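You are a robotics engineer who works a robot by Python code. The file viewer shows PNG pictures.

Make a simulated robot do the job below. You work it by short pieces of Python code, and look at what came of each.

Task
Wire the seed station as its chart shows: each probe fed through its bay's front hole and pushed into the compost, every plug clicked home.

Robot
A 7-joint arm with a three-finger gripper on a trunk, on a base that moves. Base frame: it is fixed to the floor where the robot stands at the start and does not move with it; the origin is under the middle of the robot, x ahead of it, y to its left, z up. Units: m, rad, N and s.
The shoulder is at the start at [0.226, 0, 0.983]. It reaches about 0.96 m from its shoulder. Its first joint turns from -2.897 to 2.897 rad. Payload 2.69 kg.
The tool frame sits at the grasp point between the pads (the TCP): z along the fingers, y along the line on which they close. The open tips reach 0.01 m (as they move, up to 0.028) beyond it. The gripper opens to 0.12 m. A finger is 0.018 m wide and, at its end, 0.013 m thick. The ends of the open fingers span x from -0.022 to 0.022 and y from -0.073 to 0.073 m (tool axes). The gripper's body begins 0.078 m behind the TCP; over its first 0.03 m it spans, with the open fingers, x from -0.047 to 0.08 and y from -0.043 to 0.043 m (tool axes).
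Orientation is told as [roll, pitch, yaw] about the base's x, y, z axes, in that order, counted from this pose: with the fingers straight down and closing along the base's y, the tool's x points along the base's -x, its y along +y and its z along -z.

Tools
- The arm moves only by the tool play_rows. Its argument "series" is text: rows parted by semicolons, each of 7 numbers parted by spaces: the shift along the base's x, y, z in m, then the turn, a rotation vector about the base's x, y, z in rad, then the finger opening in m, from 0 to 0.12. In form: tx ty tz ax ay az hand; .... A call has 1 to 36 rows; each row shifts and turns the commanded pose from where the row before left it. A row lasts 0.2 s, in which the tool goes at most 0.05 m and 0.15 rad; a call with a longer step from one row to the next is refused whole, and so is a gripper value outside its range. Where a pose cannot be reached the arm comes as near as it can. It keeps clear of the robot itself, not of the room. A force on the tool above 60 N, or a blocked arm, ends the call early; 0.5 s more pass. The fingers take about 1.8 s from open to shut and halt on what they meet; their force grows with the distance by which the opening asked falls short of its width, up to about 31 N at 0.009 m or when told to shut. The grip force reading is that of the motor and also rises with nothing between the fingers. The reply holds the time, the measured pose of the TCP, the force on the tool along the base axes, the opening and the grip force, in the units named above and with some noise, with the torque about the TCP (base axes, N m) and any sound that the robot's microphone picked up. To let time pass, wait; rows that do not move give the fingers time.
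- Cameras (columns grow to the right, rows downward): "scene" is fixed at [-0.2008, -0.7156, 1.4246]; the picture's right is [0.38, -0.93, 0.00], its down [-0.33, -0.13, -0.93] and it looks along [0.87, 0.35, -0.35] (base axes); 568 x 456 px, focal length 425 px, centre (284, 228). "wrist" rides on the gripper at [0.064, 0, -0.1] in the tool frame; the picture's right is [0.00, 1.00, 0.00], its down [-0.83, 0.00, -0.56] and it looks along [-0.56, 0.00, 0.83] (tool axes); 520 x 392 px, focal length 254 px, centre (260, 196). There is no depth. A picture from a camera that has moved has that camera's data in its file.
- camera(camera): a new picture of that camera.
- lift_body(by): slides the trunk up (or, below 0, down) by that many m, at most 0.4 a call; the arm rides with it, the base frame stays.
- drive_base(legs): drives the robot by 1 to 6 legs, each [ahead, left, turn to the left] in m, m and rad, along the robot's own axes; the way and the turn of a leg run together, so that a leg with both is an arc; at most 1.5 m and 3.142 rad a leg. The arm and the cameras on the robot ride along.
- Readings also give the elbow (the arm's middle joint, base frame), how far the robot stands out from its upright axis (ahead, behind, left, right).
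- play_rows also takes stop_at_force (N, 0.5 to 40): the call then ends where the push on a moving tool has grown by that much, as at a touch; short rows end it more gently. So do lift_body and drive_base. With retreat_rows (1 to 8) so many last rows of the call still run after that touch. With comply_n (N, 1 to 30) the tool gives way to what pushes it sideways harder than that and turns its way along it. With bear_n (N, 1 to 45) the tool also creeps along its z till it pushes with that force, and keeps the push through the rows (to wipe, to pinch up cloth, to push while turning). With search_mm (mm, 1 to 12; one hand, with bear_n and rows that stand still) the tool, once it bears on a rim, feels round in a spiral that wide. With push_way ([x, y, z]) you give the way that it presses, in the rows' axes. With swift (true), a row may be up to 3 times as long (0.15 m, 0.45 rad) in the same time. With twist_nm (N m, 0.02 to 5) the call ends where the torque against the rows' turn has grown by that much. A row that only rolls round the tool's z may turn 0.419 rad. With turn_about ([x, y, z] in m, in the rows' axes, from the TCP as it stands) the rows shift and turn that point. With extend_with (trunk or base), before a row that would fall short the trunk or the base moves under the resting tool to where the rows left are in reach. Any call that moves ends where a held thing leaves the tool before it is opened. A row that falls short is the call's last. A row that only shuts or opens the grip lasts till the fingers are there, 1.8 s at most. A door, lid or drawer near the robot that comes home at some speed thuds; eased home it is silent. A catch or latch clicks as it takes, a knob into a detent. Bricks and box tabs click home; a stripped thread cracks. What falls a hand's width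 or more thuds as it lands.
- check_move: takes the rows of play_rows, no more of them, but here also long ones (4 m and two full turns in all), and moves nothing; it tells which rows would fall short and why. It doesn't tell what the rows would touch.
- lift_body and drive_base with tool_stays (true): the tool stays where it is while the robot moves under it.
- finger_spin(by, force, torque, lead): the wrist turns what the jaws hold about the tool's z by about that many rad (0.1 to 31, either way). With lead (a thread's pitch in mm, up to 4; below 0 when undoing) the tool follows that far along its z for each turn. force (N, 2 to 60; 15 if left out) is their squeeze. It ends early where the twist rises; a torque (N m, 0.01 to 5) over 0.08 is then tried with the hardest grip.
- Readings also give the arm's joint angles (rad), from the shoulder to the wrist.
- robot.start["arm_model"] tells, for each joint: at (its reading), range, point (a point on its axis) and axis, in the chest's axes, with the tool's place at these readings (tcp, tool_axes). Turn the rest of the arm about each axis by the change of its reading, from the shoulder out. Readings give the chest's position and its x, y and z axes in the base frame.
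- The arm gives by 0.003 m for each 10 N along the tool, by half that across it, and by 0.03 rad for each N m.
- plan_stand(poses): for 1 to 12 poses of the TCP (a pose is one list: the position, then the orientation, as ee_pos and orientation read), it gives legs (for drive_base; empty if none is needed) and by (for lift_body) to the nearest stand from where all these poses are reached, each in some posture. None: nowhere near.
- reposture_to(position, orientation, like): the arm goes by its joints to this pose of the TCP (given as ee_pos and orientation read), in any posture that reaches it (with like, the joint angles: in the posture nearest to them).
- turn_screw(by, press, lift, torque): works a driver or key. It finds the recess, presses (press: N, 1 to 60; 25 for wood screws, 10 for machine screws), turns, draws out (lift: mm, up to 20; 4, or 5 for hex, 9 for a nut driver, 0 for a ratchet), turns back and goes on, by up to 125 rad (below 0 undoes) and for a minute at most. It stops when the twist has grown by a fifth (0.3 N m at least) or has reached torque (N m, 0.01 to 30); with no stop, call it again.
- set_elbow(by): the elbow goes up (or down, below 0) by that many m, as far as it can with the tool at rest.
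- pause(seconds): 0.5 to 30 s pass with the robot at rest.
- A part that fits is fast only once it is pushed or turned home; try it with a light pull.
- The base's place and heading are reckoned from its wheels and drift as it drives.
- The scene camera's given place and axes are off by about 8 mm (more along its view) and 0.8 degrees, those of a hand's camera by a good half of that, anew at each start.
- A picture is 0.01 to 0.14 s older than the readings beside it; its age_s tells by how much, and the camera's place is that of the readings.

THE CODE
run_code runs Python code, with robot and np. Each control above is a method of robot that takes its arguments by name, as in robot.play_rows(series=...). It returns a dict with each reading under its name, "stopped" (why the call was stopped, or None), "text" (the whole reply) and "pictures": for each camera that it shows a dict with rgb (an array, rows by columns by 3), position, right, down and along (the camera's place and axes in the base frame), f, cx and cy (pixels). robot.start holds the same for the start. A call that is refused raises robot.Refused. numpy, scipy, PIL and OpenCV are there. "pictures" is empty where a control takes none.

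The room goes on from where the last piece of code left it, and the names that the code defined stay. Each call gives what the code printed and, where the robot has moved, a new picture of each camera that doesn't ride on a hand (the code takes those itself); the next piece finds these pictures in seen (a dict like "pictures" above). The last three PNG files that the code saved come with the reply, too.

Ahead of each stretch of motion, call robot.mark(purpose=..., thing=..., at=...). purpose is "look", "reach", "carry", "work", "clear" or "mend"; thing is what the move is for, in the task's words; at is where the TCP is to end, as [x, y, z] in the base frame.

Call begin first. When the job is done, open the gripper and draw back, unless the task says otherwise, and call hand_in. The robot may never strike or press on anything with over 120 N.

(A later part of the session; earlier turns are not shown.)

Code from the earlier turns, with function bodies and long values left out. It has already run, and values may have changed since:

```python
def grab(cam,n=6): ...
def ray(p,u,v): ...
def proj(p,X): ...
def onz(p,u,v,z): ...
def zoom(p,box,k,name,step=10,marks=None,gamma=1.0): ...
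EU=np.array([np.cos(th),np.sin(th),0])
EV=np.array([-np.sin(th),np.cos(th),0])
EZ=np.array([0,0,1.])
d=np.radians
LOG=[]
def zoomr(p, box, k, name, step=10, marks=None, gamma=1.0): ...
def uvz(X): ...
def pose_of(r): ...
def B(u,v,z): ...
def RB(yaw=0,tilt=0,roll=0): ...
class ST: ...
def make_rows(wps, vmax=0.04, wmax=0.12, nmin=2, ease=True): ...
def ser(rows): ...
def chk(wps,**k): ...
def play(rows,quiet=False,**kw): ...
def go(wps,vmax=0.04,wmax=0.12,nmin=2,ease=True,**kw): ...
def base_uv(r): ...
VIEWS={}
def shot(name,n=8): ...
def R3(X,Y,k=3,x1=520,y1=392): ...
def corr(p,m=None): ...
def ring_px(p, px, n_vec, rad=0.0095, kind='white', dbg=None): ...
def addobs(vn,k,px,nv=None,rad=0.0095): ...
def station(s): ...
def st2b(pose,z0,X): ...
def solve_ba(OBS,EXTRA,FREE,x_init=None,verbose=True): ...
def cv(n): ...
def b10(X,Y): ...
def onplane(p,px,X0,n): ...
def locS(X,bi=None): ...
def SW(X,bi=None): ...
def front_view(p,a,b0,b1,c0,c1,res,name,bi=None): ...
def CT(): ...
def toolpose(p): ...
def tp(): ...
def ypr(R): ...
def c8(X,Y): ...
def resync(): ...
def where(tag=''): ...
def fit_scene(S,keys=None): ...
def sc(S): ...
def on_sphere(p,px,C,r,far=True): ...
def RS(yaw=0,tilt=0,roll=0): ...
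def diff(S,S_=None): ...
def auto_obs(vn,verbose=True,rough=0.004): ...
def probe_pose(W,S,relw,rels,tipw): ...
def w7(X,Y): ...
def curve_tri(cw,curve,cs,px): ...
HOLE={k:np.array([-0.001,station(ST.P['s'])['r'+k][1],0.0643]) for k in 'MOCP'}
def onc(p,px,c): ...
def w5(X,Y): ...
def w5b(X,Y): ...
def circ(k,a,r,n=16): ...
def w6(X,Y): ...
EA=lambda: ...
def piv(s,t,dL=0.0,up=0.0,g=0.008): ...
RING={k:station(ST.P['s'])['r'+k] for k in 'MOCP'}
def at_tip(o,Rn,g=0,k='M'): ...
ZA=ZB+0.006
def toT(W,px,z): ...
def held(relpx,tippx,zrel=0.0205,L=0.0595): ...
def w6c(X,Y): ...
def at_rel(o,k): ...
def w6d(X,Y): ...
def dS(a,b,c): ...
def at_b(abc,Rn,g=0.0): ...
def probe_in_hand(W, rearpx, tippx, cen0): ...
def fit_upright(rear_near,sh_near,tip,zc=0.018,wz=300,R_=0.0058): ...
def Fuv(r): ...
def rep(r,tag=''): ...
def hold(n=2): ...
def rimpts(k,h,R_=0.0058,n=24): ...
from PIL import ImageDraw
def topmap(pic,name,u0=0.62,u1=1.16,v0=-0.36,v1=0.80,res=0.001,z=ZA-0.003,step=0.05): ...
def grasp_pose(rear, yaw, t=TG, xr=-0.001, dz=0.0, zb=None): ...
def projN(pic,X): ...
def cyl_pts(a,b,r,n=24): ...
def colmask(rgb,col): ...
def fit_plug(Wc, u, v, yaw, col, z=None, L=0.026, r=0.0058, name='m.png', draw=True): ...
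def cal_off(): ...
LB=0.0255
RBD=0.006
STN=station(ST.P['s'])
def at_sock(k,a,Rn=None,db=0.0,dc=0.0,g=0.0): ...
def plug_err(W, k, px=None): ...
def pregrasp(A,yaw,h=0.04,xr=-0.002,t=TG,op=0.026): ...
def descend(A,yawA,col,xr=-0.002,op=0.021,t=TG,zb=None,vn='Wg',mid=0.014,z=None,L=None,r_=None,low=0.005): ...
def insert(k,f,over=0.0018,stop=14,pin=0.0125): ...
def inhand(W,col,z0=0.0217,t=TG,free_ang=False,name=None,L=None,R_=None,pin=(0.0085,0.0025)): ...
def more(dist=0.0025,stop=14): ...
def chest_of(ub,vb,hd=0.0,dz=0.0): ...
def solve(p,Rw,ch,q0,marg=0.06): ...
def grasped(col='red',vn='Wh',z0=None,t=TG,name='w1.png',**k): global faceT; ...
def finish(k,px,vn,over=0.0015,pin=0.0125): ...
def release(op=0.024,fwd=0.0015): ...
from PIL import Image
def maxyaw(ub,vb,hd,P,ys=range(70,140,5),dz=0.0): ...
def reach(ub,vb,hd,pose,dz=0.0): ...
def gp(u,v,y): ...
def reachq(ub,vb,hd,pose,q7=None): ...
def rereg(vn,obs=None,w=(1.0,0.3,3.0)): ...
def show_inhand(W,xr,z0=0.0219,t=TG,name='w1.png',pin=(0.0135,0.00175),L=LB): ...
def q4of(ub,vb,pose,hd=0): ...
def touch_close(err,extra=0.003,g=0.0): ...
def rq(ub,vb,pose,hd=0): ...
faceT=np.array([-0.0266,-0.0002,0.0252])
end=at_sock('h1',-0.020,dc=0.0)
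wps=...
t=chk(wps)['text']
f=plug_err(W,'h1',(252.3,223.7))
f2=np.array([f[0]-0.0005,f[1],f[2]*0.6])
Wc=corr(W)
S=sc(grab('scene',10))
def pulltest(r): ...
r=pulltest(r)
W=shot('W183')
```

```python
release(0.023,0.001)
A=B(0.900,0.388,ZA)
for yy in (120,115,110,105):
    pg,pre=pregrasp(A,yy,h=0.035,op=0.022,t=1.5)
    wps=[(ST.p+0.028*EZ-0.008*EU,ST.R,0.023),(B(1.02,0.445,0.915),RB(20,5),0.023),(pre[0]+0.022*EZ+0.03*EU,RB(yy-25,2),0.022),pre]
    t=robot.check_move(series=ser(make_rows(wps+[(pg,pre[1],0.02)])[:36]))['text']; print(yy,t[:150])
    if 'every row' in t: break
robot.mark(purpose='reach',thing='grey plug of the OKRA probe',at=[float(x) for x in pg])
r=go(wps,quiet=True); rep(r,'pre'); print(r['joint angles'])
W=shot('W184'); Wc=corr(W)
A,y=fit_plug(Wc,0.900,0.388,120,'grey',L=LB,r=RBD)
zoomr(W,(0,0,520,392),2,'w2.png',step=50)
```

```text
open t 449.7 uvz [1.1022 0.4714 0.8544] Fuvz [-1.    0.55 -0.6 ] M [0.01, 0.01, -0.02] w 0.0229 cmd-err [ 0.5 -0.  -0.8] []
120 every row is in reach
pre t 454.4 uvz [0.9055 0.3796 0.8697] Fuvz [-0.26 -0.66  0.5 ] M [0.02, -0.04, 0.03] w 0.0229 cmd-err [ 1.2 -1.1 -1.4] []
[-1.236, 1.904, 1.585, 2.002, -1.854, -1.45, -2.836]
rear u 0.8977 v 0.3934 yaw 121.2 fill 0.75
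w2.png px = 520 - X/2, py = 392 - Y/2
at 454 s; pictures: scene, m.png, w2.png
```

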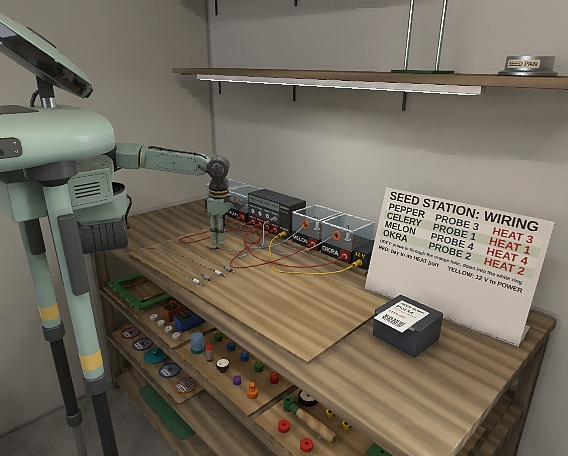

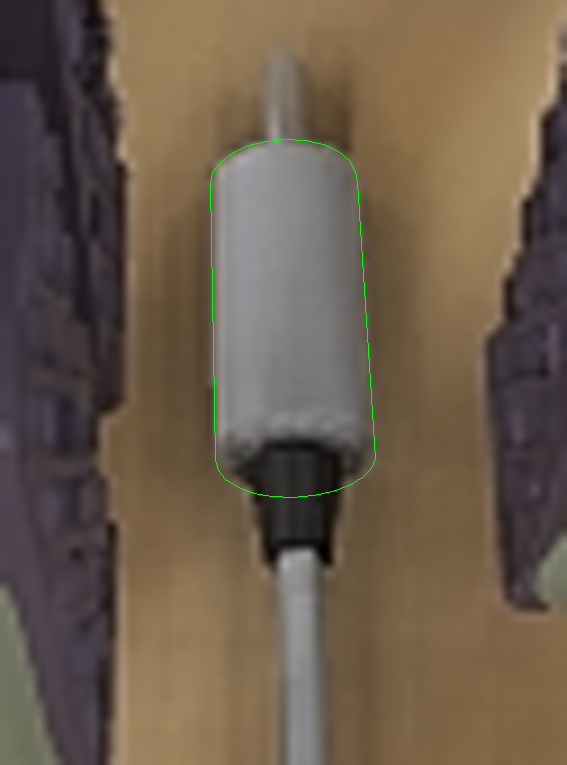

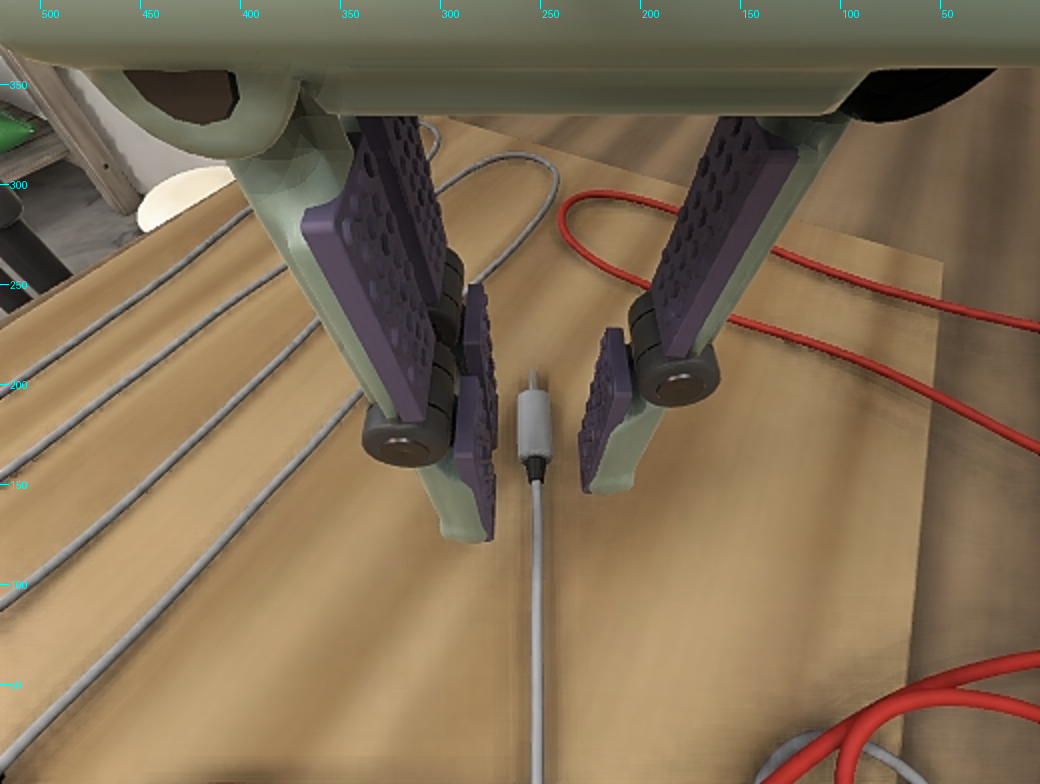

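```python
A0=A.copy()
err=descend(A,y,'grey',op=0.019,vn='W185',t=1.5,xr=-0.002)
# the grey outline reads about 1.3 mm forward from close by: keep the first estimate along the plug
e=np.cos(d(y))*EU+np.sin(d(y))*EV
pT,RT=toolpose(VIEWS['W185']); pg0=grasp_pose(A0,y,t=1.5,xr=-0.002)[0]
al=((err@e-0.0013)+(pg0-pT)@e)/2; print('along',err@e,(pg0-pT)@e)
err=err+(al-err@e)*e
r=touch_close(err)
W=shot('W186'); print(show_inhand(W,-0.002,z0=0.0198,t=1.5))
```

```text
near t 455.2 uvz [0.9001 0.3899 0.8386] Fuvz [0.9  0.71 0.  ] M [-0.04, -0.02, 0.02] w 0.0188 cmd-err [ 1.5 -1.7 -2.5] []
rear u 0.8981 v 0.3946 yaw 121.1 fill 0.66
remaining uvz mm [-1.   2.8 -3.2] yaw diff 0.1
along 0.0029280028772538285 0.0021343830658094995
touch t 456.5 uvz [0.8998 0.3925 0.8371] Fuvz [-0.05 -0.13  0.4 ] M [-0.05, 0.02, 0.0] w 0.0188 cmd-err [0. 0. 0.] ['stopped in row 3: the force on the tool chang']
close t 457.7 uvz [0.8986 0.3906 0.8366] Fuvz [-1.19  0.15  4.34] M [-0.08, 0.08, -0.09] w 0.0113 cmd-err [-1.1 -1.9  1. ] []
[-0.0275  0.      0.0205]
at 458 s; pictures: scene, m.png, w1.png
```

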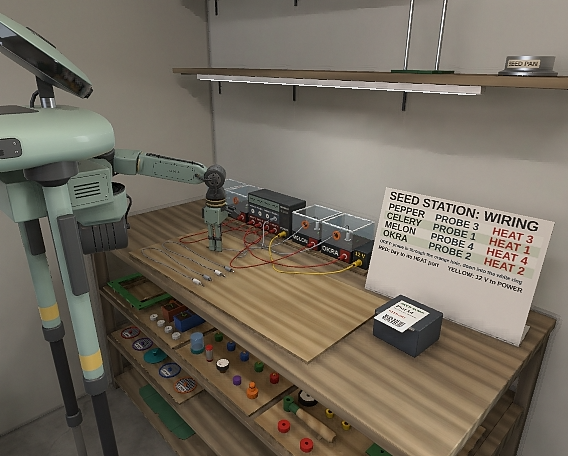

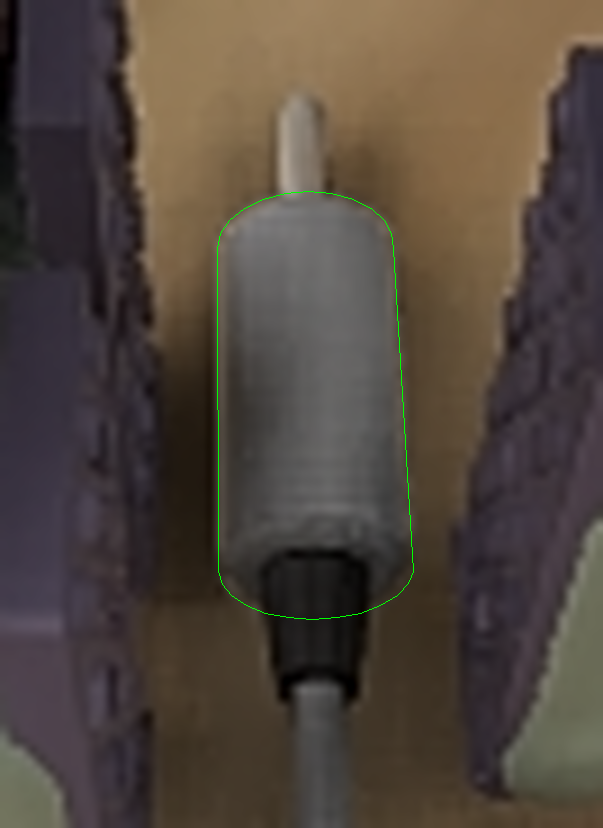

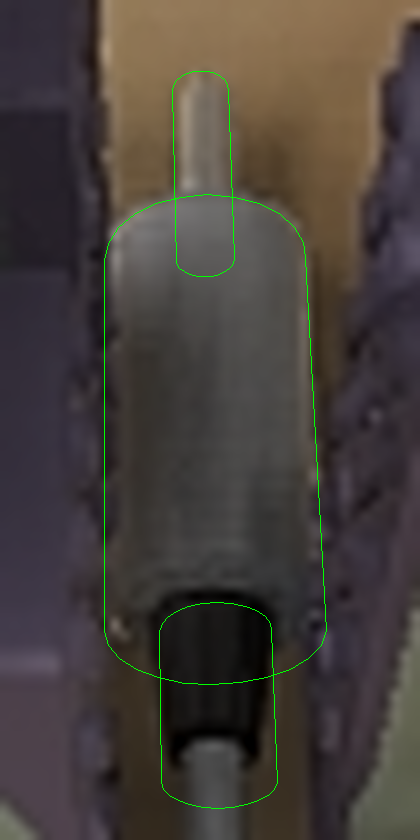

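```python
faceT=np.array([-0.0277,-0.0002,0.0205]); Rg=RS(0,1.5)
end=at_sock('p2',-0.0185,Rn=Rg,dc=-0.0003)
wps=[(ST.p+0.022*EZ+0.01*e,RB(118,1.5),0.0),(B(0.925,0.435,0.89),RB(85,1.5),0.0),(B(1.0,0.445,0.91),RB(30,1.5),0.0),(end[0]-0.03*EU+0.002*EZ+0.002*EV,RS(2,1.5),0.0),end]
t=chk(wps)['text']
if 'every row' in t:
    robot.mark(purpose='carry',thing='grey plug of the OKRA probe to PROBE 2',at=[float(x) for x in end[0]])
    r=go(wps,vmax=0.02,quiet=True); rep(r,'carry')
    W=shot('W187'); Wc=corr(W)
    zoomr(W,(232,200,272,245),16,'w1.png',step=5,marks=[proj(Wc,SW(STN['p2']))])
    zoomr(W,(0,0,520,392),2,'w2.png',step=50)
    auto_obs('W187')
    plug_err(W,'p2')
    show_inhand(W,-0.0022,z0=0.0198,t=1.5,name='w3.png')
```

```text
every row is in reach
carry t 462.5 uvz [1.0873 0.4268 0.8969] Fuvz [-0.64 -0.27 -0.5 ] M [0.0, 0.01, 0.01] w 0.0113 cmd-err [-0.3 -0.9 -0.8] []
w1.png px = 272 - X/16, py = 245 - Y/16
w2.png px = 520 - X/2, py = 392 - Y/2
  rej h3 0.01 0.8 0.0102
  rej p2 0.0081 0.84 0.0014
  rej pw 0.0105 0.97 0.005
W187 [('rC', [-0.1, 0.8])]
face rel socket abc mm [-18.6  -1.5  -0.1] ypr [ 0.97  1.4  -0.15]
at 463 s; pictures: scene, w1.png, w2.png, w3.png
```

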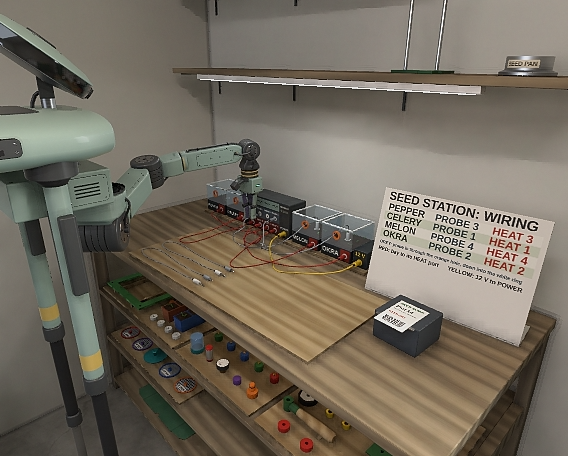

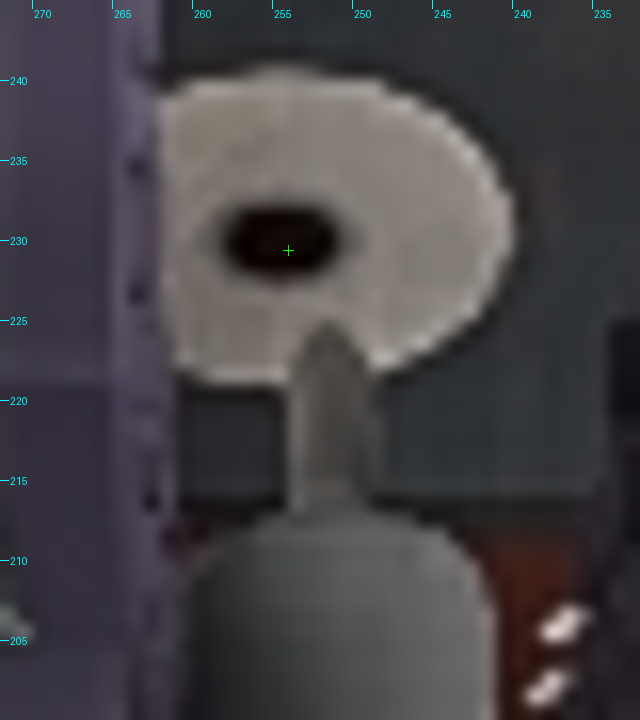

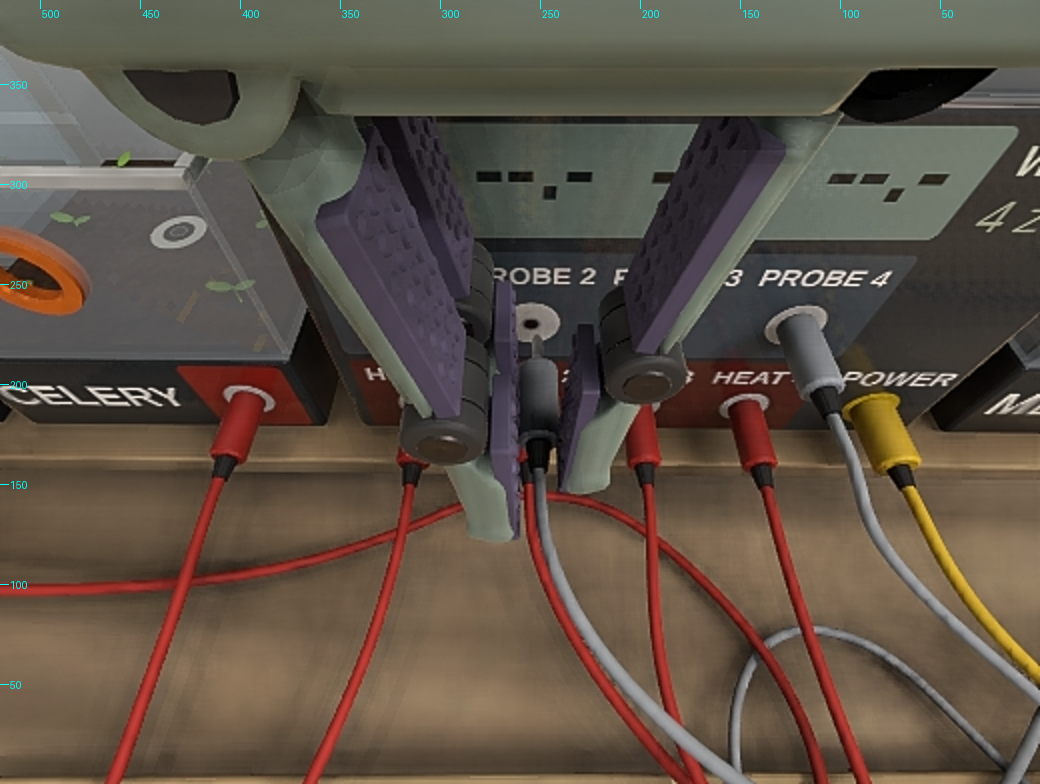

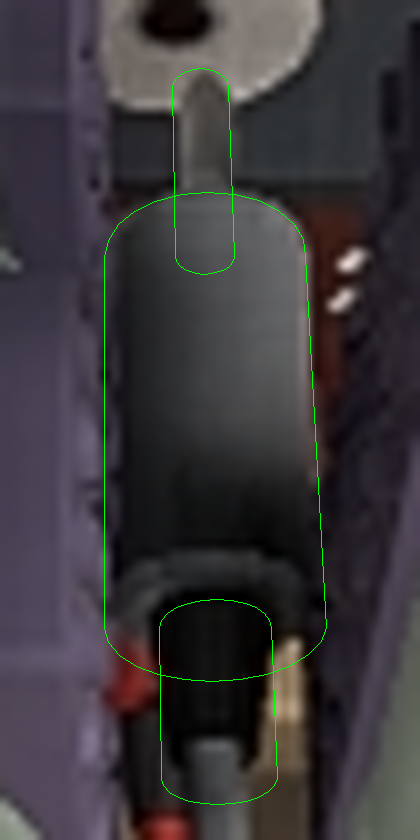

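```python
f=plug_err(W,'p2',(254.5,229.9))
f2=np.array([f[0],-0.0019,f[2]*0.7])
r=insert('p2',f2,over=0.0036,stop=15,pin=0.0155)
W=shot('W188'); Wc=corr(W)
zoomr(W,(225,160,280,235),10,'w1.png',step=5,marks=[proj(Wc,SW(STN['p2']))])
plug_err(W,'p2'); print(r['text'][-100:])
```

```text
face rel socket abc mm [-18.6  -1.9  -0.5] ypr [ 0.97  1.4  -0.15]
push t 465.3 uvz [1.1051 0.4309 0.8975] Fuvz [-3.99 -2.13  2.4 ] M [0.0, 0.13, -0.03] w 0.0113 cmd-err [0. 0. 0.] ['heard: snap', 'stopped in row 10: the force on the tool chan']
w1.png px = 280 - X/10, py = 235 - Y/10
face rel socket abc mm [-1.6  0.9  0.8] ypr [ 0.89  1.05 -0.24]
by as much as was asked; the commanded pose now lies on the row's line, as far along as the tool got
at 465 s; pictures: scene, w1.png
```

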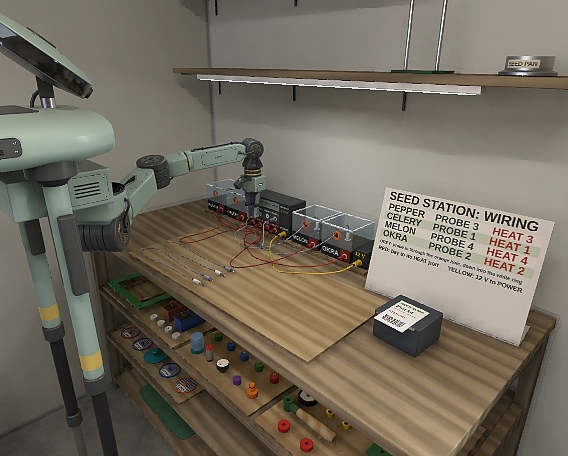

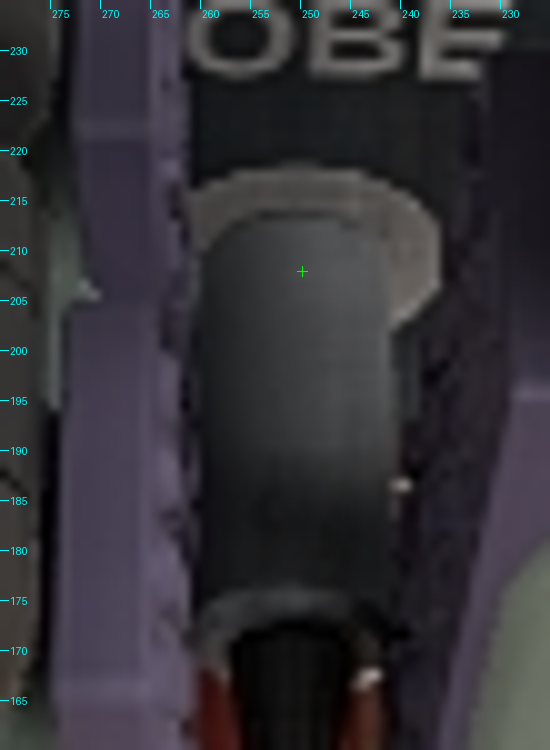

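```python
r=go([(ST.p-0.0024*EA(),ST.R,0.0)],vmax=0.003,quiet=True); r=hold(); rep(r,'pull')
W=shot('W189'); zoomr(W,(225,160,280,235),10,'w1.png',step=5)
print(HOLE,RING)
```

```text
pull t 466.6 uvz [1.1047 0.431  0.8972] Fuvz [ 2.72 -2.05  0.45] M [-0.04, 0.05, -0.05] w 0.0113 cmd-err [ 2.   0.1 -0.3] []
w1.png px = 280 - X/10, py = 235 - Y/10
{'M': array([-0.001 , -0.1517,  0.0643]), 'O': array([-0.001 , -0.2897,  0.0643]), 'C': array([-0.001 ,  0.2325,  0.0643]), 'P': array([-0.001 ,  0.3705,  0.0643])} {'M': array([ 0.0661, -0.1517,  0.0303]), 'O': array([ 0.0661, -0.2897,  0.0303]), 'C': array([0.0661, 0.2325, 0.0303]), 'P': array([0.0661, 0.3705, 0.0303])}
at 467 s; pictures: scene, w1.png
```

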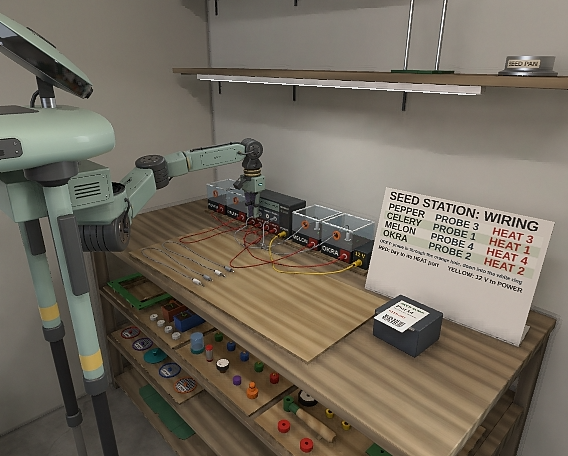

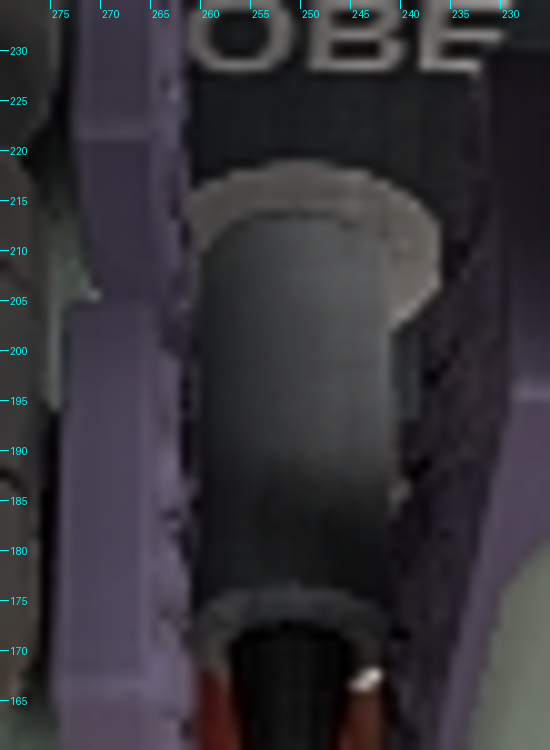

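```python
for k,v in VIEWS.items():
    if 'r' not in v: continue
    r_=v['r']; P_,R_=pose_of(r_); bi=v['base']
    L_=locS(P_,bi) if bi in ST.P['bp'] else None
    if L_ is None or r_['time_s']>235: continue
    nm=min('MO',key=lambda h:abs(L_[1]-HOLE[h][1]))
    print(k,'t%.0f'%r_['time_s'],'b%d'%bi,nm,'a %.1f db %.1f c %.1f'%(L_[0]*1000,(L_[1]-HOLE[nm][1])*1000,L_[2]*1000),'ypr',np.round(ypr(R_),0),'w %.4f gf %.0f'%(r_['grip_width'],r_['grip_force']),'F',np.round(Fuv(r_),0))
```

```text
c 4.8 ypr [-91.  -0.   0.] w 0.0116 gf 0 F [0. 0. 1.]
W9 t23 b2 M a -188.9 db 92.9 c 4.0 ypr [-91.  -0.   0.] w 0.0019 gf 31 F [ 0. -0.  0.]
W10 t25 b2 M a -188.0 db 82.5 c 53.9 ypr [-88.  -0.   0.] w 0.0019 gf 31 F [ 0. -0. -1.]
W11 t29 b2 M a -115.3 db -0.2 c 64.6 ypr [-1. 45.  0.] w 0.0019 gf 31 F [1. 1. 0.]
W12 t31 b2 M a -115.2 db -4.9 c 74.1 ypr [10. 68.  1.] w 0.0019 gf 31 F [-0.  0. -0.]
W13 t34 b2 M a -78.5 db -7.8 c 79.5 ypr [18. 68.  1.] w 0.0019 gf 31 F [ 1.  0. -0.]
W14 t36 b2 M a -53.2 db -10.6 c 68.7 ypr [18. 68.  1.] w 0.0019 gf 31 F [-1.  0.  1.]
W15 t38 b2 M a -77.2 db -10.1 c 83.3 ypr [18. 68.  1.] w 0.0019 gf 30 F [-1.  1.  0.]
W16 t38 b2 M a -77.2 db -10.8 c 76.7 ypr [18. 68.  1.] w 0.0019 gf 31 F [ 0.  0. -1.]
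W17 t40 b2 M a -64.5 db -11.0 c 69.6 ypr [18. 68.  1.] w 0.0019 gf 31 F [-1.  0.  1.]
W18 t42 b2 M a -69.8 db -7.6 c 63.1 ypr [12. 50.  0.] w 0.0019 gf 31 F [ 0.  0. -0.]
W19 t44 b2 M a -55.7 db -7.8 c 64.9 ypr [12. 50.  0.] w 0.0019 gf 31 F [-1.  1. -1.]
W21 t46 b2 M a -36.2 db -6.2 c 65.9 ypr [12. 50.  0.] w 0.0159 gf 0 F [-0. -0.  0.]
W22 t48 b2 M a -48.6 db 0.3 c 39.0 ypr [-20.  45.  24.] w 0.0201 gf 0 F [-0.  0.  1.]
W23 t49 b2 M a -48.6 db 0.3 c 38.9 ypr [-20.  45.  24.] w 0.0000 gf 25 F [-0. -0.  0.]
W24 t52 b2 M a 24.6 db 1.6 c 146.4 ypr [-0.  8. -0.] w 0.0312 gf 0 F [ 0. -1. -1.]
W25 t53 b2 M a 30.2 db -3.9 c 65.9 ypr [-15.   1.  -0.] w 0.0249 gf 0 F [1. 0. 0.]
W26 t56 b2 M a 30.7 db -2.1 c 58.6 ypr [-15.   1.  -0.] w 0.0113 gf 30 F [ 0.  0. -0.]
W27 t58 b2 M a 30.9 db -0.7 c 89.3 ypr [-0.  1.  0.] w 0.0113 gf 31 F [-1.  1. -1.]
W28 t62 b2 M a 56.7 db -1.6 c 57.7 ypr [-15.   0.   0.] w 0.0113 gf 31 F [ 1. -0.  2.]
W29 t64 b2 M a 41.6 db 2.5 c 59.1 ypr [-15.   0.   0.] w 0.0213 gf 0 F [ 1. -0. -0.]
W30 t64 b2 M a 41.9 db -0.1 c 59.6 ypr [-15.  -0.   0.] w 0.0118 gf 14 F [-0.  1. -0.]
W31 t66 b2 M a 66.2 db 1.4 c 80.7 ypr [-0. -0.  0.] w 0.0118 gf 14 F [ 0. -0. -0.]
W32 t69 b2 M a 81.0 db 2.7 c 99.5 ypr [-0.  6. -0.] w 0.0113 gf 13 F [-2. -0. -0.]
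W33 t72 b2 M a 82.1 db 1.4 c 100.9 ypr [-0. 36.  0.] w 0.0104 gf 11 F [-2. -1. -0.]
W34 t77 b2 M a 60.5 db 1.4 c 93.4 ypr [ 0.  0. -0.] w 0.0003 gf 5 F [-0.  0. -0.]
W35 t80 b2 M a 40.0 db 1.6 c 101.1 ypr [-0. -0. 24.] w 0.0003 gf 5 F [-1. -0.  1.]
W36 t82 b2 M a 40.7 db 12.9 c 92.3 ypr [-0. -0. 24.] w 0.0003 gf 5 F [ 1.  1. -0.]
W37 t83 b2 M a 39.7 db 15.8 c 91.2 ypr [-0. -0. 24.] w 0.0003 gf 6 F [-0. -0. -0.]
W38 t85 b2 M a 43.8 db 16.0 c 79.9 ypr [-0. -0. 24.] w 0.0003 gf 5 F [-0. -0.  1.]
W39 t90 b2 M a 44.6 db 16.2 c 69.1 ypr [-0. -0. 24.] w 0.0003 gf 6 F [ 0. -1.  2.]
W40 t92 b2 M a 65.1 db -1.5 c 78.8 ypr [-0. -0.  0.] w 0.0276 gf 0 F [-1. -1. -0.]
W41 t96 b2 M a 64.2 db 0.6 c 64.1 ypr [-0. -0. -0.] w 0.0098 gf 31 F [ 1. -4.  5.]
W42 t101 b2 M a 43.4 db 1.3 c 152.1 ypr [-0.  6.  0.] w 0.0264 gf 0 F [-0.  0.  0.]
W43 t104 b2 M a -268.4 db 82.0 c 23.6 ypr [-90.   0.   0.] w 0.0159 gf 0 F [-0. -0.  1.]
W44 t107 b2 M a -267.7 db 81.0 c 4.1 ypr [-90.   0.   0.] w 0.0018 gf 26 F [-0. -0. -0.]
W45 t108 b2 M a -265.2 db 74.9 c 39.9 ypr [-90.   0.   0.] w 0.0018 gf 31 F [-1.  0. -0.]
W46 t112 b2 O a -91.9 db -2.7 c 83.5 ypr [10. 10. -0.] w 0.0018 gf 31 F [-0.  1. -1.]
W47 t116 b2 O a -25.9 db -3.3 c 79.5 ypr [10. 10. -0.] w 0.0018 gf 31 F [-1.  0. -1.]
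W48 t117 b2 O a -27.4 db -1.1 c 76.0 ypr [10. 10. -0.] w 0.0084 gf 0 F [-3. -1.  2.]
W49 t117 b2 O a -27.4 db -1.1 c 76.0 ypr [10. 10. -0.] w 0.0084 gf 0 F [-3. -1.  2.]
W50 t119 b2 O a 29.5 db 1.3 c 130.4 ypr [-13.  10.   0.] w 0.0306 gf 0 F [ 0. -0.  0.]
W51 t122 b2 O a 38.1 db -15.8 c 86.1 ypr [-23.   9.   0.] w 0.0164 gf 0 F [-1. -0.  0.]
W52 t123 b2 O a 38.2 db -15.8 c 86.1 ypr [-23.   9.   0.] w 0.0041 gf 29 F [ 0.  0. -0.]
W53 t125 b2 O a 72.5 db -8.9 c 84.3 ypr [-10.   4.   0.] w 0.0041 gf 29 F [-1.  0. -1.]
W54 t127 b2 O a 94.3 db -4.3 c 62.3 ypr [-0.  2.  0.] w 0.0041 gf 29 F [-0.  0.  0.]
W55 t128 b2 O a 89.0 db -3.5 c 59.7 ypr [-0.  0.  0.] w 0.0278 gf 0 F [0. 0. 0.]
W56 t129 b2 O a 55.2 db -4.4 c 59.7 ypr [-1.  0.  0.] w 0.0193 gf 0 F [0. 1. 1.]
W57 t131 b2 O a 53.8 db -5.3 c 59.4 ypr [-1.  0.  0.] w 0.0116 gf 11 F [0. 0. 1.]
W58 t132 b2 O a 78.9 db 1.4 c 98.7 ypr [ 0. -0.  0.] w 0.0116 gf 11 F [-0. -1.  0.]
W59 t137 b2 O a 81.0 db 1.6 c 105.7 ypr [-0.  8.  0.] w 0.0110 gf 10 F [-3. -0.  0.]
W60 t139 b2 O a 90.5 db 1.0 c 121.6 ypr [ 0.  9. -0.] w 0.0110 gf 11 F [-2. -1. -1.]
W61 t141 b2 O a 95.5 db 2.3 c 122.8 ypr [ 0. 18.  0.] w 0.0110 gf 10 F [-2.  1.  0.]
W62 t144 b2 O a 53.4 db 0.9 c 88.1 ypr [ 0. -2.  0.] w 0.0110 gf 10 F [ 0. -1. -0.]
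W63 t146 b2 O a 56.5 db -0.2 c 71.8 ypr [ 0. -2. -0.] w 0.0110 gf 10 F [ 1. -0.  0.]
W64 t148 b2 O a 64.5 db 0.8 c 80.3 ypr [ 0. -0. -0.] w 0.0192 gf 0 F [-1. -0.  1.]
W65 t151 b2 O a 64.6 db -0.1 c 62.0 ypr [ 0. -0. -0.] w 0.0092 gf 31 F [ 1. -3. 10.]
W66 t154 b2 O a 65.6 db 0.3 c 63.8 ypr [ 0. -0. -0.] w 0.0092 gf 31 F [ 2. -1.  0.]
W67 t156 b2 O a 65.4 db -0.8 c 67.4 ypr [ 0. -0. -0.] w 0.0092 gf 31 F [ 2. -2.  0.]
W68 t161 b2 O a 64.9 db -0.6 c 64.9 ypr [ 0. -0.  0.] w 0.0092 gf 31 F [3. 1. 6.]
W69 t162 b2 O a 66.0 db -1.8 c 61.9 ypr [ 0. -0.  0.] w 0.0092 gf 31 F [2. 1. 7.]
W70 t166 b2 O a 64.8 db -1.0 c 62.7 ypr [ 0. -0. -0.] w 0.0092 gf 31 F [0. 1. 6.]
W71 t170 b2 O a 47.9 db 0.9 c 150.9 ypr [0. 3. 0.] w 0.0277 gf 0 F [ 0.  0. -0.]
W72 t170 b2 O a 47.9 db 0.9 c 150.9 ypr [0. 3. 0.] w 0.0277 gf 0 F [ 0.  0. -0.]
W73 t173 b2 M a -211.2 db 315.0 c 52.1 ypr [90.  7.  0.] w 0.0277 gf 0 F [-0. -1.  0.]
W74 t175 b2 M a -206.7 db 319.9 c 11.6 ypr [115.   7.   0.] w 0.0216 gf 0 F [-0.  1. -0.]
W75 t177 b2 M a -205.2 db 319.4 c 6.4 ypr [115.   7.   0.] w 0.0120 gf 27 F [ 0. -0.  0.]
W76 t181 b2 M a -51.2 db 483.7 c 23.6 ypr [ 0.  7. -0.] w 0.0120 gf 30 F [ 0. -0. -0.]
W77 t182 b2 M a -42.4 db 485.1 c 25.0 ypr [ 0.  7. -0.] w 0.0120 gf 31 F [ 0. -0. -0.]
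W78 t184 b2 M a -31.1 db 484.5 c 24.9 ypr [ 1.  7. -0.] w 0.0120 gf 31 F [-4.  1.  1.]
W79 t185 b2 M a -31.5 db 484.4 c 24.6 ypr [0. 7. 0.] w 0.0120 gf 31 F [ 2.  1. -0.]
W80 t191 b2 M a -249.9 db 226.3 c 45.1 ypr [124.   7.  -0.] w 0.0260 gf 0 F [ 0. -0. -0.]
W81 t192 b2 M a -253.6 db 229.7 c 9.2 ypr [128.   7.  -0.] w 0.0187 gf 0 F [ 0. -0.  0.]
W82 t194 b2 M a -255.2 db 229.8 c 7.2 ypr [128.   7.  -0.] w 0.0119 gf 32 F [-0.  0.  0.]
W83 t194 b2 M a -256.3 db 229.6 c 37.3 ypr [124.   7.   0.] w 0.0119 gf 31 F [-0. -1.  0.]
W84 t199 b2 M a -50.5 db 193.3 c 21.6 ypr [0. 7. 0.] w 0.0119 gf 31 F [ 0. -0. -1.]
W85 t201 b2 M a -31.5 db 194.3 c 23.4 ypr [0. 7. 0.] w 0.0116 gf 31 F [-13.   0.   2.]
W86 t202 b2 M a -32.6 db 195.0 c 23.0 ypr [0. 8. 0.] w 0.0116 gf 31 F [2. 2. 2.]
W87 t205 b2 M a -179.9 db 201.6 c 50.8 ypr [20.  7.  0.] w 0.0301 gf 0 F [-0. -0.  0.]
W88 t207 b2 M a -227.8 db 190.9 c 6.6 ypr [0. 3. 0.] w 0.0225 gf 0 F [ 0. -1. -0.]
W89 t208 b2 M a -221.3 db 193.6 c 5.0 ypr [0. 3. 0.] w 0.0360 gf 0 F [ 1. -0.  1.]
W90 t210 b2 M a -202.0 db 201.3 c 6.1 ypr [-0.  3. -0.] w 0.0437 gf 0 F [-0.  0. -0.]
W91 t212 b2 M a -175.9 db 198.8 c 8.9 ypr [-1.  3. -0.] w 0.0216 gf 0 F [-0.  0.  0.]
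W92 t214 b2 M a -177.5 db 201.6 c 8.4 ypr [-1.  3. -0.] w 0.0152 gf 31 F [-0. -0.  0.]
W93 t214 b2 M a -184.9 db 191.2 c 48.8 ypr [-1.  3. -0.] w 0.0152 gf 31 F [-1.  0. -0.]
W94 t218 b2 O a -50.9 db -99.6 c 22.0 ypr [ 0.  3. -0.] w 0.0152 gf 31 F [ 0.  0. -0.]
W95 t221 b2 O a -32.1 db -96.8 c 23.6 ypr [ 0.  2. -0.] w 0.0152 gf 31 F [-8.  2. -0.]
W96 t222 b2 O a -29.7 db -97.7 c 23.7 ypr [ 0.  2. -0.] w 0.0152 gf 31 F [-10.   1.   1.]
W97 t228 b2 M a -138.5 db 178.5 c 56.7 ypr [68.  7. -0.] w 0.0301 gf 0 F [-0. -1.  0.]
W98 t230 b2 M a -146.8 db 138.0 c 12.1 ypr [75.  7. -0.] w 0.0238 gf 0 F [-1.  1. -0.]
W99 t231 b2 M a -147.3 db 140.3 c 10.6 ypr [75.  7. -0.] w 0.0238 gf 0 F [-1.  1.  5.]
W100 t233 b2 M a -145.0 db 153.0 c 9.3 ypr [75.  7. -0.] w 0.0238 gf 0 F [0. 2. 5.]
W101 t233 b2 M a -143.8 db 150.8 c 11.2 ypr [75.  7. -0.] w 0.0238 gf 0 F [ 0. -1. -0.]
W102 t235 b2 M a -138.4 db 175.1 c 8.9 ypr [76.  7. -1.] w 0.0238 gf 0 F [-0. -1.  3.]
at 467 s; pictures: none, as the robot has not moved
```

```python
def sheet(keys,name,box=(170,90,340,300),k=2,cols=4):
    w,h=(box[2]-box[0])*k,(box[3]-box[1])*k
    I=Image.new('RGB',(w*cols,h*((len(keys)+cols-1)//cols)))
    for i,kk in enumerate(keys):
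        m=Image.fromarray(np.clip(VIEWS[kk]['rgb'],0,255).astype(np.uint8)).crop(box).resize((w,h),Image.BICUBIC).rotate(180)
        ImageDraw.Draw(m).text((5,5),kk,fill=(0,255,255)); I.paste(m,(w*(i%cols),h*(i//cols)))
    I.save(name)
sheet(['W43','W44','W45','W46','W47','W48','W50','W51'],'a.png')
sheet(['W52','W53','W54','W55','W56','W57','W58','W59'],'b.png',box=(170,50,340,260))
sheet(['W60','W61','W62','W63','W64','W65','W70','W71'],'c.png',box=(170,70,340,280))
for r_ in LOG:
    if 104<=r_['time_s']<=152:
        P_,R_=pose_of(r_); L_=locS(P_,2)
        print('t%.1f'%r_['time_s'],'a %.1f db %.1f c %.1f'%(L_[0]*1000,(L_[1]-HOLE['O'][1])*1000,L_[2]*1000),np.round(ypr(R_),0),'w %.4f'%r_['grip_width'],np.round(Fuv(r_),0),'S' if r_['stopped'] else '',[l for l in r_['text'].split('\n') if 'heard' in l])
```

```text
t104.0 a -268.4 db 220.0 c 23.6 [-90.   0.   0.] w 0.0159 [-0. -0.  1.]  []
t104.8 a -267.8 db 219.6 c 8.8 [-90.   0.   0.] w 0.0159 [ 1.  0. -0.]  []
t106.2 a -267.7 db 219.0 c 4.1 [-90.   0.   0.] w 0.0159 [-1.  0.  0.] S []
t107.2 a -267.7 db 219.0 c 4.1 [-90.   0.   0.] w 0.0018 [-0. -0. -0.]  []
t108.1 a -265.2 db 212.9 c 39.9 [-90.   0.   0.] w 0.0018 [-1.  0. -0.]  []
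t112.1 a -91.9 db -2.7 c 83.5 [10. 10. -0.] w 0.0018 [-0.  1. -1.]  []
t114.5 a -33.9 db -2.0 c 80.0 [10. 10. -0.] w 0.0018 [-0. -0.  0.]  []
t115.9 a -25.9 db -3.3 c 79.5 [10. 10. -0.] w 0.0018 [-1.  0. -1.] S []
t116.9 a -27.4 db -1.1 c 76.0 [10. 10. -0.] w 0.0084 [-3. -1.  2.]  []
t119.3 a 29.5 db 1.3 c 130.4 [-13.  10.   0.] w 0.0306 [ 0. -0.  0.]  []
t121.9 a 38.1 db -15.8 c 86.1 [-23.   9.   0.] w 0.0164 [-1. -0.  0.]  []
t122.7 a 38.2 db -15.8 c 86.1 [-23.   9.   0.] w 0.0041 [ 0.  0. -0.]  []
t124.7 a 72.5 db -8.9 c 84.3 [-10.   4.   0.] w 0.0041 [-1.  0. -1.]  []
t127.2 a 94.3 db -4.3 c 62.3 [-0.  2.  0.] w 0.0041 [-0.  0.  0.]  []
t128.5 a 89.0 db -3.5 c 59.7 [-0.  0.  0.] w 0.0278 [0. 0. 0.]  []
t129.4 a 55.2 db -4.4 c 59.7 [-1.  0.  0.] w 0.0193 [0. 1. 1.]  []
t130.4 a 53.9 db -5.3 c 59.4 [-1.  0.  0.] w 0.0116 [-0.  0.  1.]  []
t130.7 a 53.8 db -5.3 c 59.4 [-1.  0.  0.] w 0.0116 [0. 0. 1.]  []
t131.8 a 78.9 db 1.4 c 98.7 [ 0. -0.  0.] w 0.0116 [-0. -1.  0.]  []
t134.0 a 84.5 db 3.3 c 97.5 [0. 0. 0.] w 0.0116 [ 0. -0. -1.]  []
t135.3 a 80.8 db 1.3 c 94.5 [0. 4. 0.] w 0.0116 [ 0. -0. -0.]  []
t137.1 a 81.0 db 1.6 c 105.7 [-0.  8.  0.] w 0.0110 [-3. -0.  0.] S []
t139.1 a 90.5 db 1.0 c 121.6 [ 0.  9. -0.] w 0.0110 [-2. -1. -1.]  []
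t141.4 a 95.5 db 2.3 c 122.8 [ 0. 18.  0.] w 0.0110 [-2.  1.  0.]  []
t144.2 a 53.4 db 0.9 c 88.1 [ 0. -2.  0.] w 0.0110 [ 0. -1. -0.]  []
t146.3 a 56.5 db -0.2 c 71.8 [ 0. -2. -0.] w 0.0110 [ 1. -0.  0.] S []
t147.1 a 55.7 db 0.9 c 72.7 [ 0. -2. -0.] w 0.0192 [ 0. -0. -0.]  []
t147.9 a 64.5 db 0.8 c 80.3 [ 0. -0. -0.] w 0.0192 [-1. -0.  1.]  []
t148.9 a 64.9 db -1.4 c 78.8 [ 0. -0. -0.] w 0.0092 [ 0. -1.  0.]  []
t150.7 a 64.6 db -0.1 c 62.0 [ 0. -0. -0.] w 0.0092 [ 1. -3. 10.]  ['heard: snap']
t151.5 a 64.6 db -0.1 c 62.0 [ 0. -0. -0.] w 0.0092 [ 3. -5. -0.]  []
t152.0 a 64.6 db -0.1 c 62.0 [ 0. -0. -0.] w 0.0092 [ 3. -5. -0.]  []
at 467 s; pictures: a.png, b.png, c.png
```

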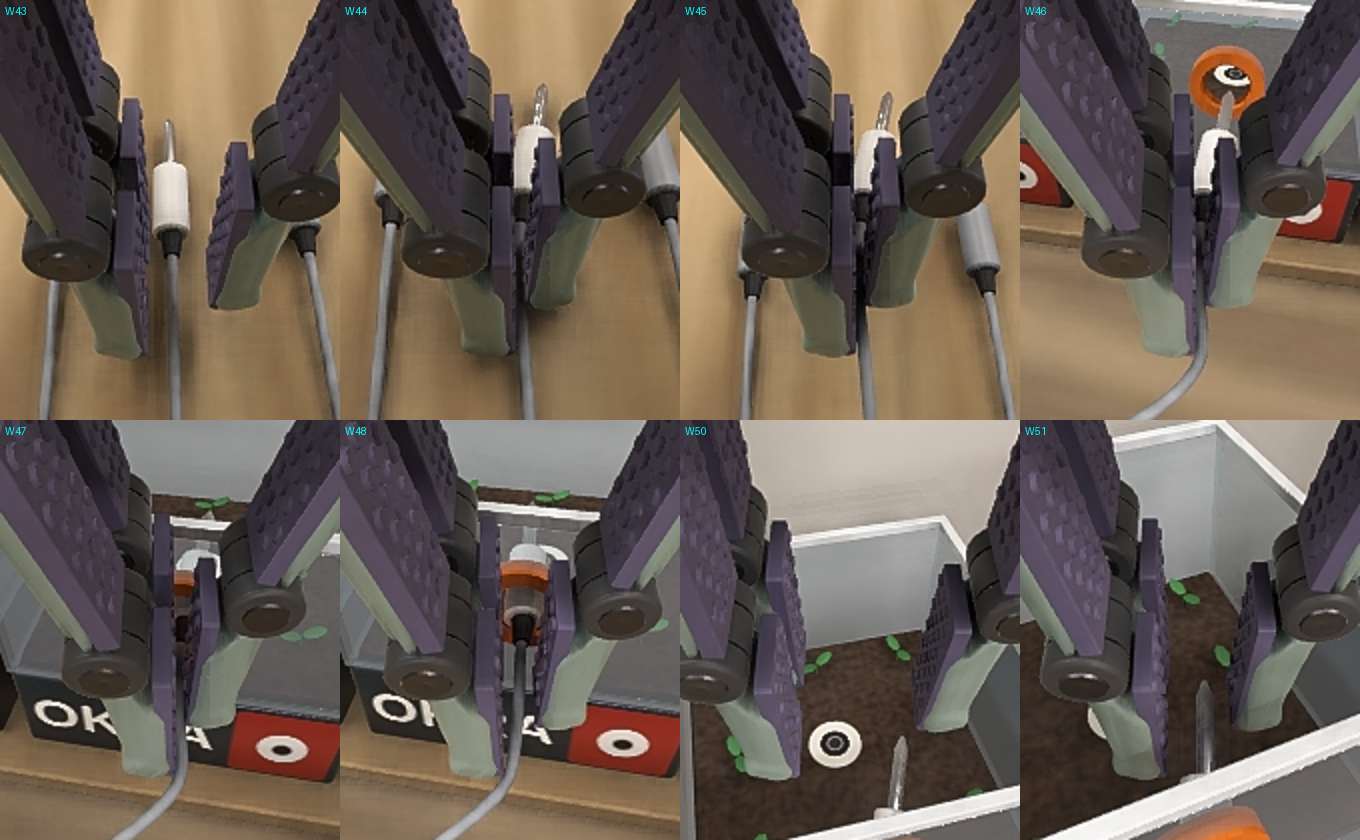

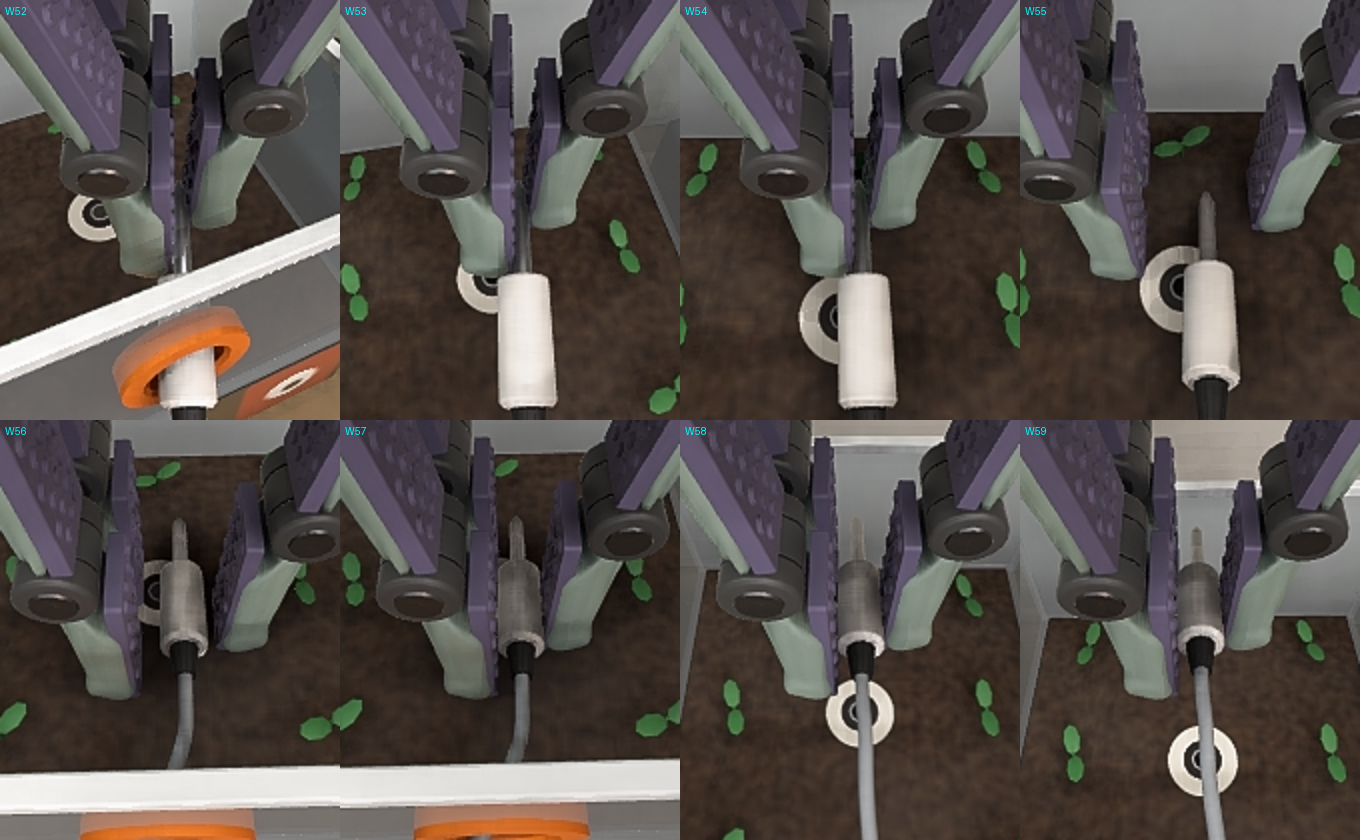

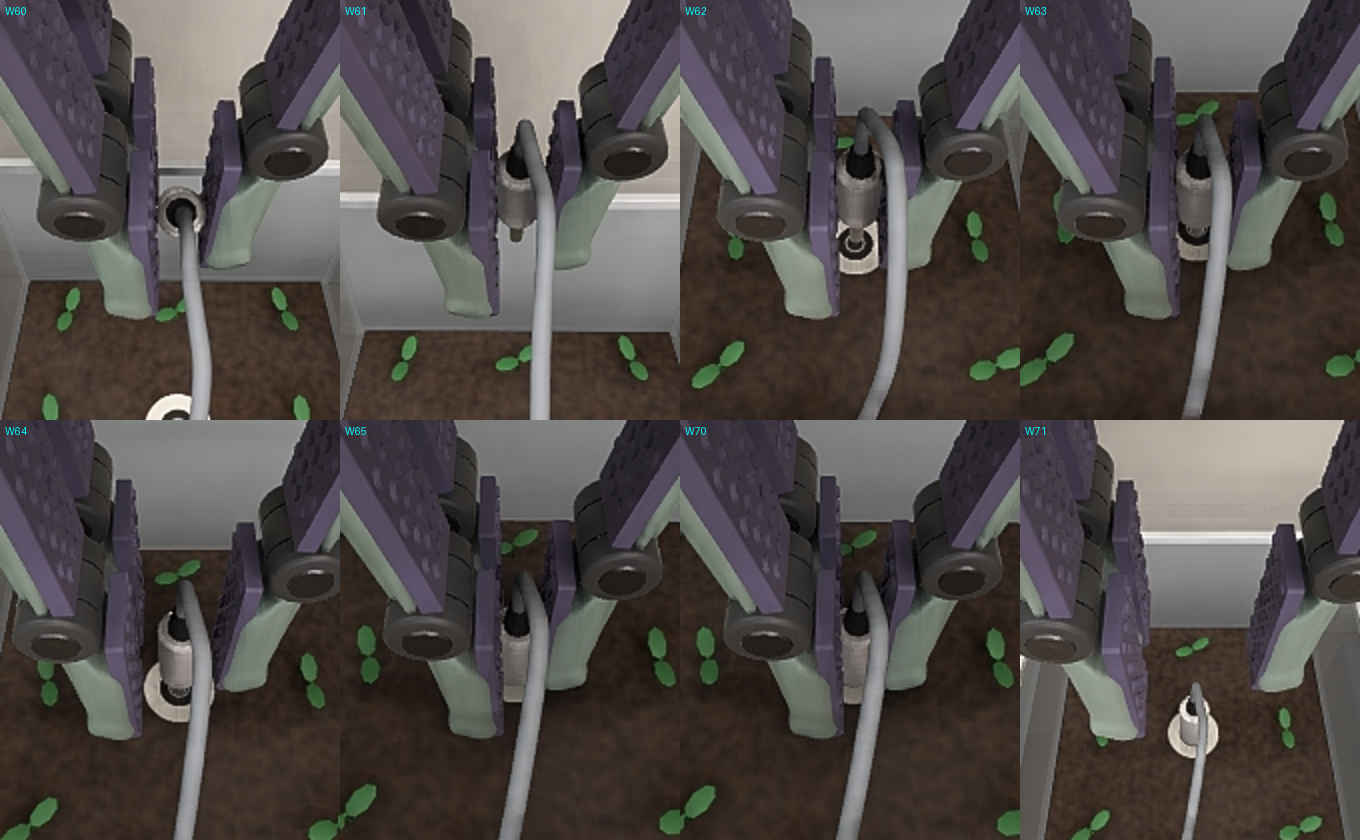

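```python
S0_=grab('scene',10); S=sc(S0_)
for px in [(130,214),(160,207),(190,201),(100,290),(205,197)]:
    print(px,uvz(onz(S,px[0],px[1],0.805)).round(3))
# room corner: ray azimuth
for px in [(208,20),(213,120),(214,170)]:
    o,dv=ray(S,*px); o=uvz(o); dv=uvz(dv)
    print(px,[(u,round(o[1]+dv[1]*(u-o[0])/dv[0],3)) for u in (1.3,1.35,1.4)])
for px in [(0,385),(30,380),(100,365),(120,378)]:
    print('floor',px,uvz(onz(S,px[0],px[1],0.0)).round(3))
zoom(S0_,(0,150,240,456),4,'s.png',step=20,gamma=0.7)
zoomr(VIEWS['W184'],(300,150,520,392),4,'w1.png',step=20)
zoomr(VIEWS['W171'],(300,150,520,392),4,'w2.png',step=20)
```

```text
(130, 214) [0.858 0.966 0.805]
(160, 207) [1.002 0.964 0.805]
(190, 201) [1.151 0.947 0.805]
(100, 290) [0.488 0.401 0.805]
(205, 197) [1.241 0.952 0.805]
(208, 20) [(1.3, np.float64(0.937)), (1.35, np.float64(1.006)), (1.4, np.float64(1.076))]
(213, 120) [(1.3, np.float64(0.936)), (1.35, np.float64(1.006)), (1.4, np.float64(1.076))]
(214, 170) [(1.3, np.float64(0.949)), (1.35, np.float64(1.019)), (1.4, np.float64(1.089))]
floor (0, 385) [0.287 1.324 0.   ]
floor (30, 380) [0.398 1.264 0.   ]
floor (100, 365) [0.681 1.139 0.   ]
floor (120, 378) [0.71  0.979 0.   ]
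w1.png px = 520 - X/4, py = 392 - Y/4
w2.png px = 520 - X/4, py = 392 - Y/4
at 467 s; pictures: s.png, w1.png, w2.png
```

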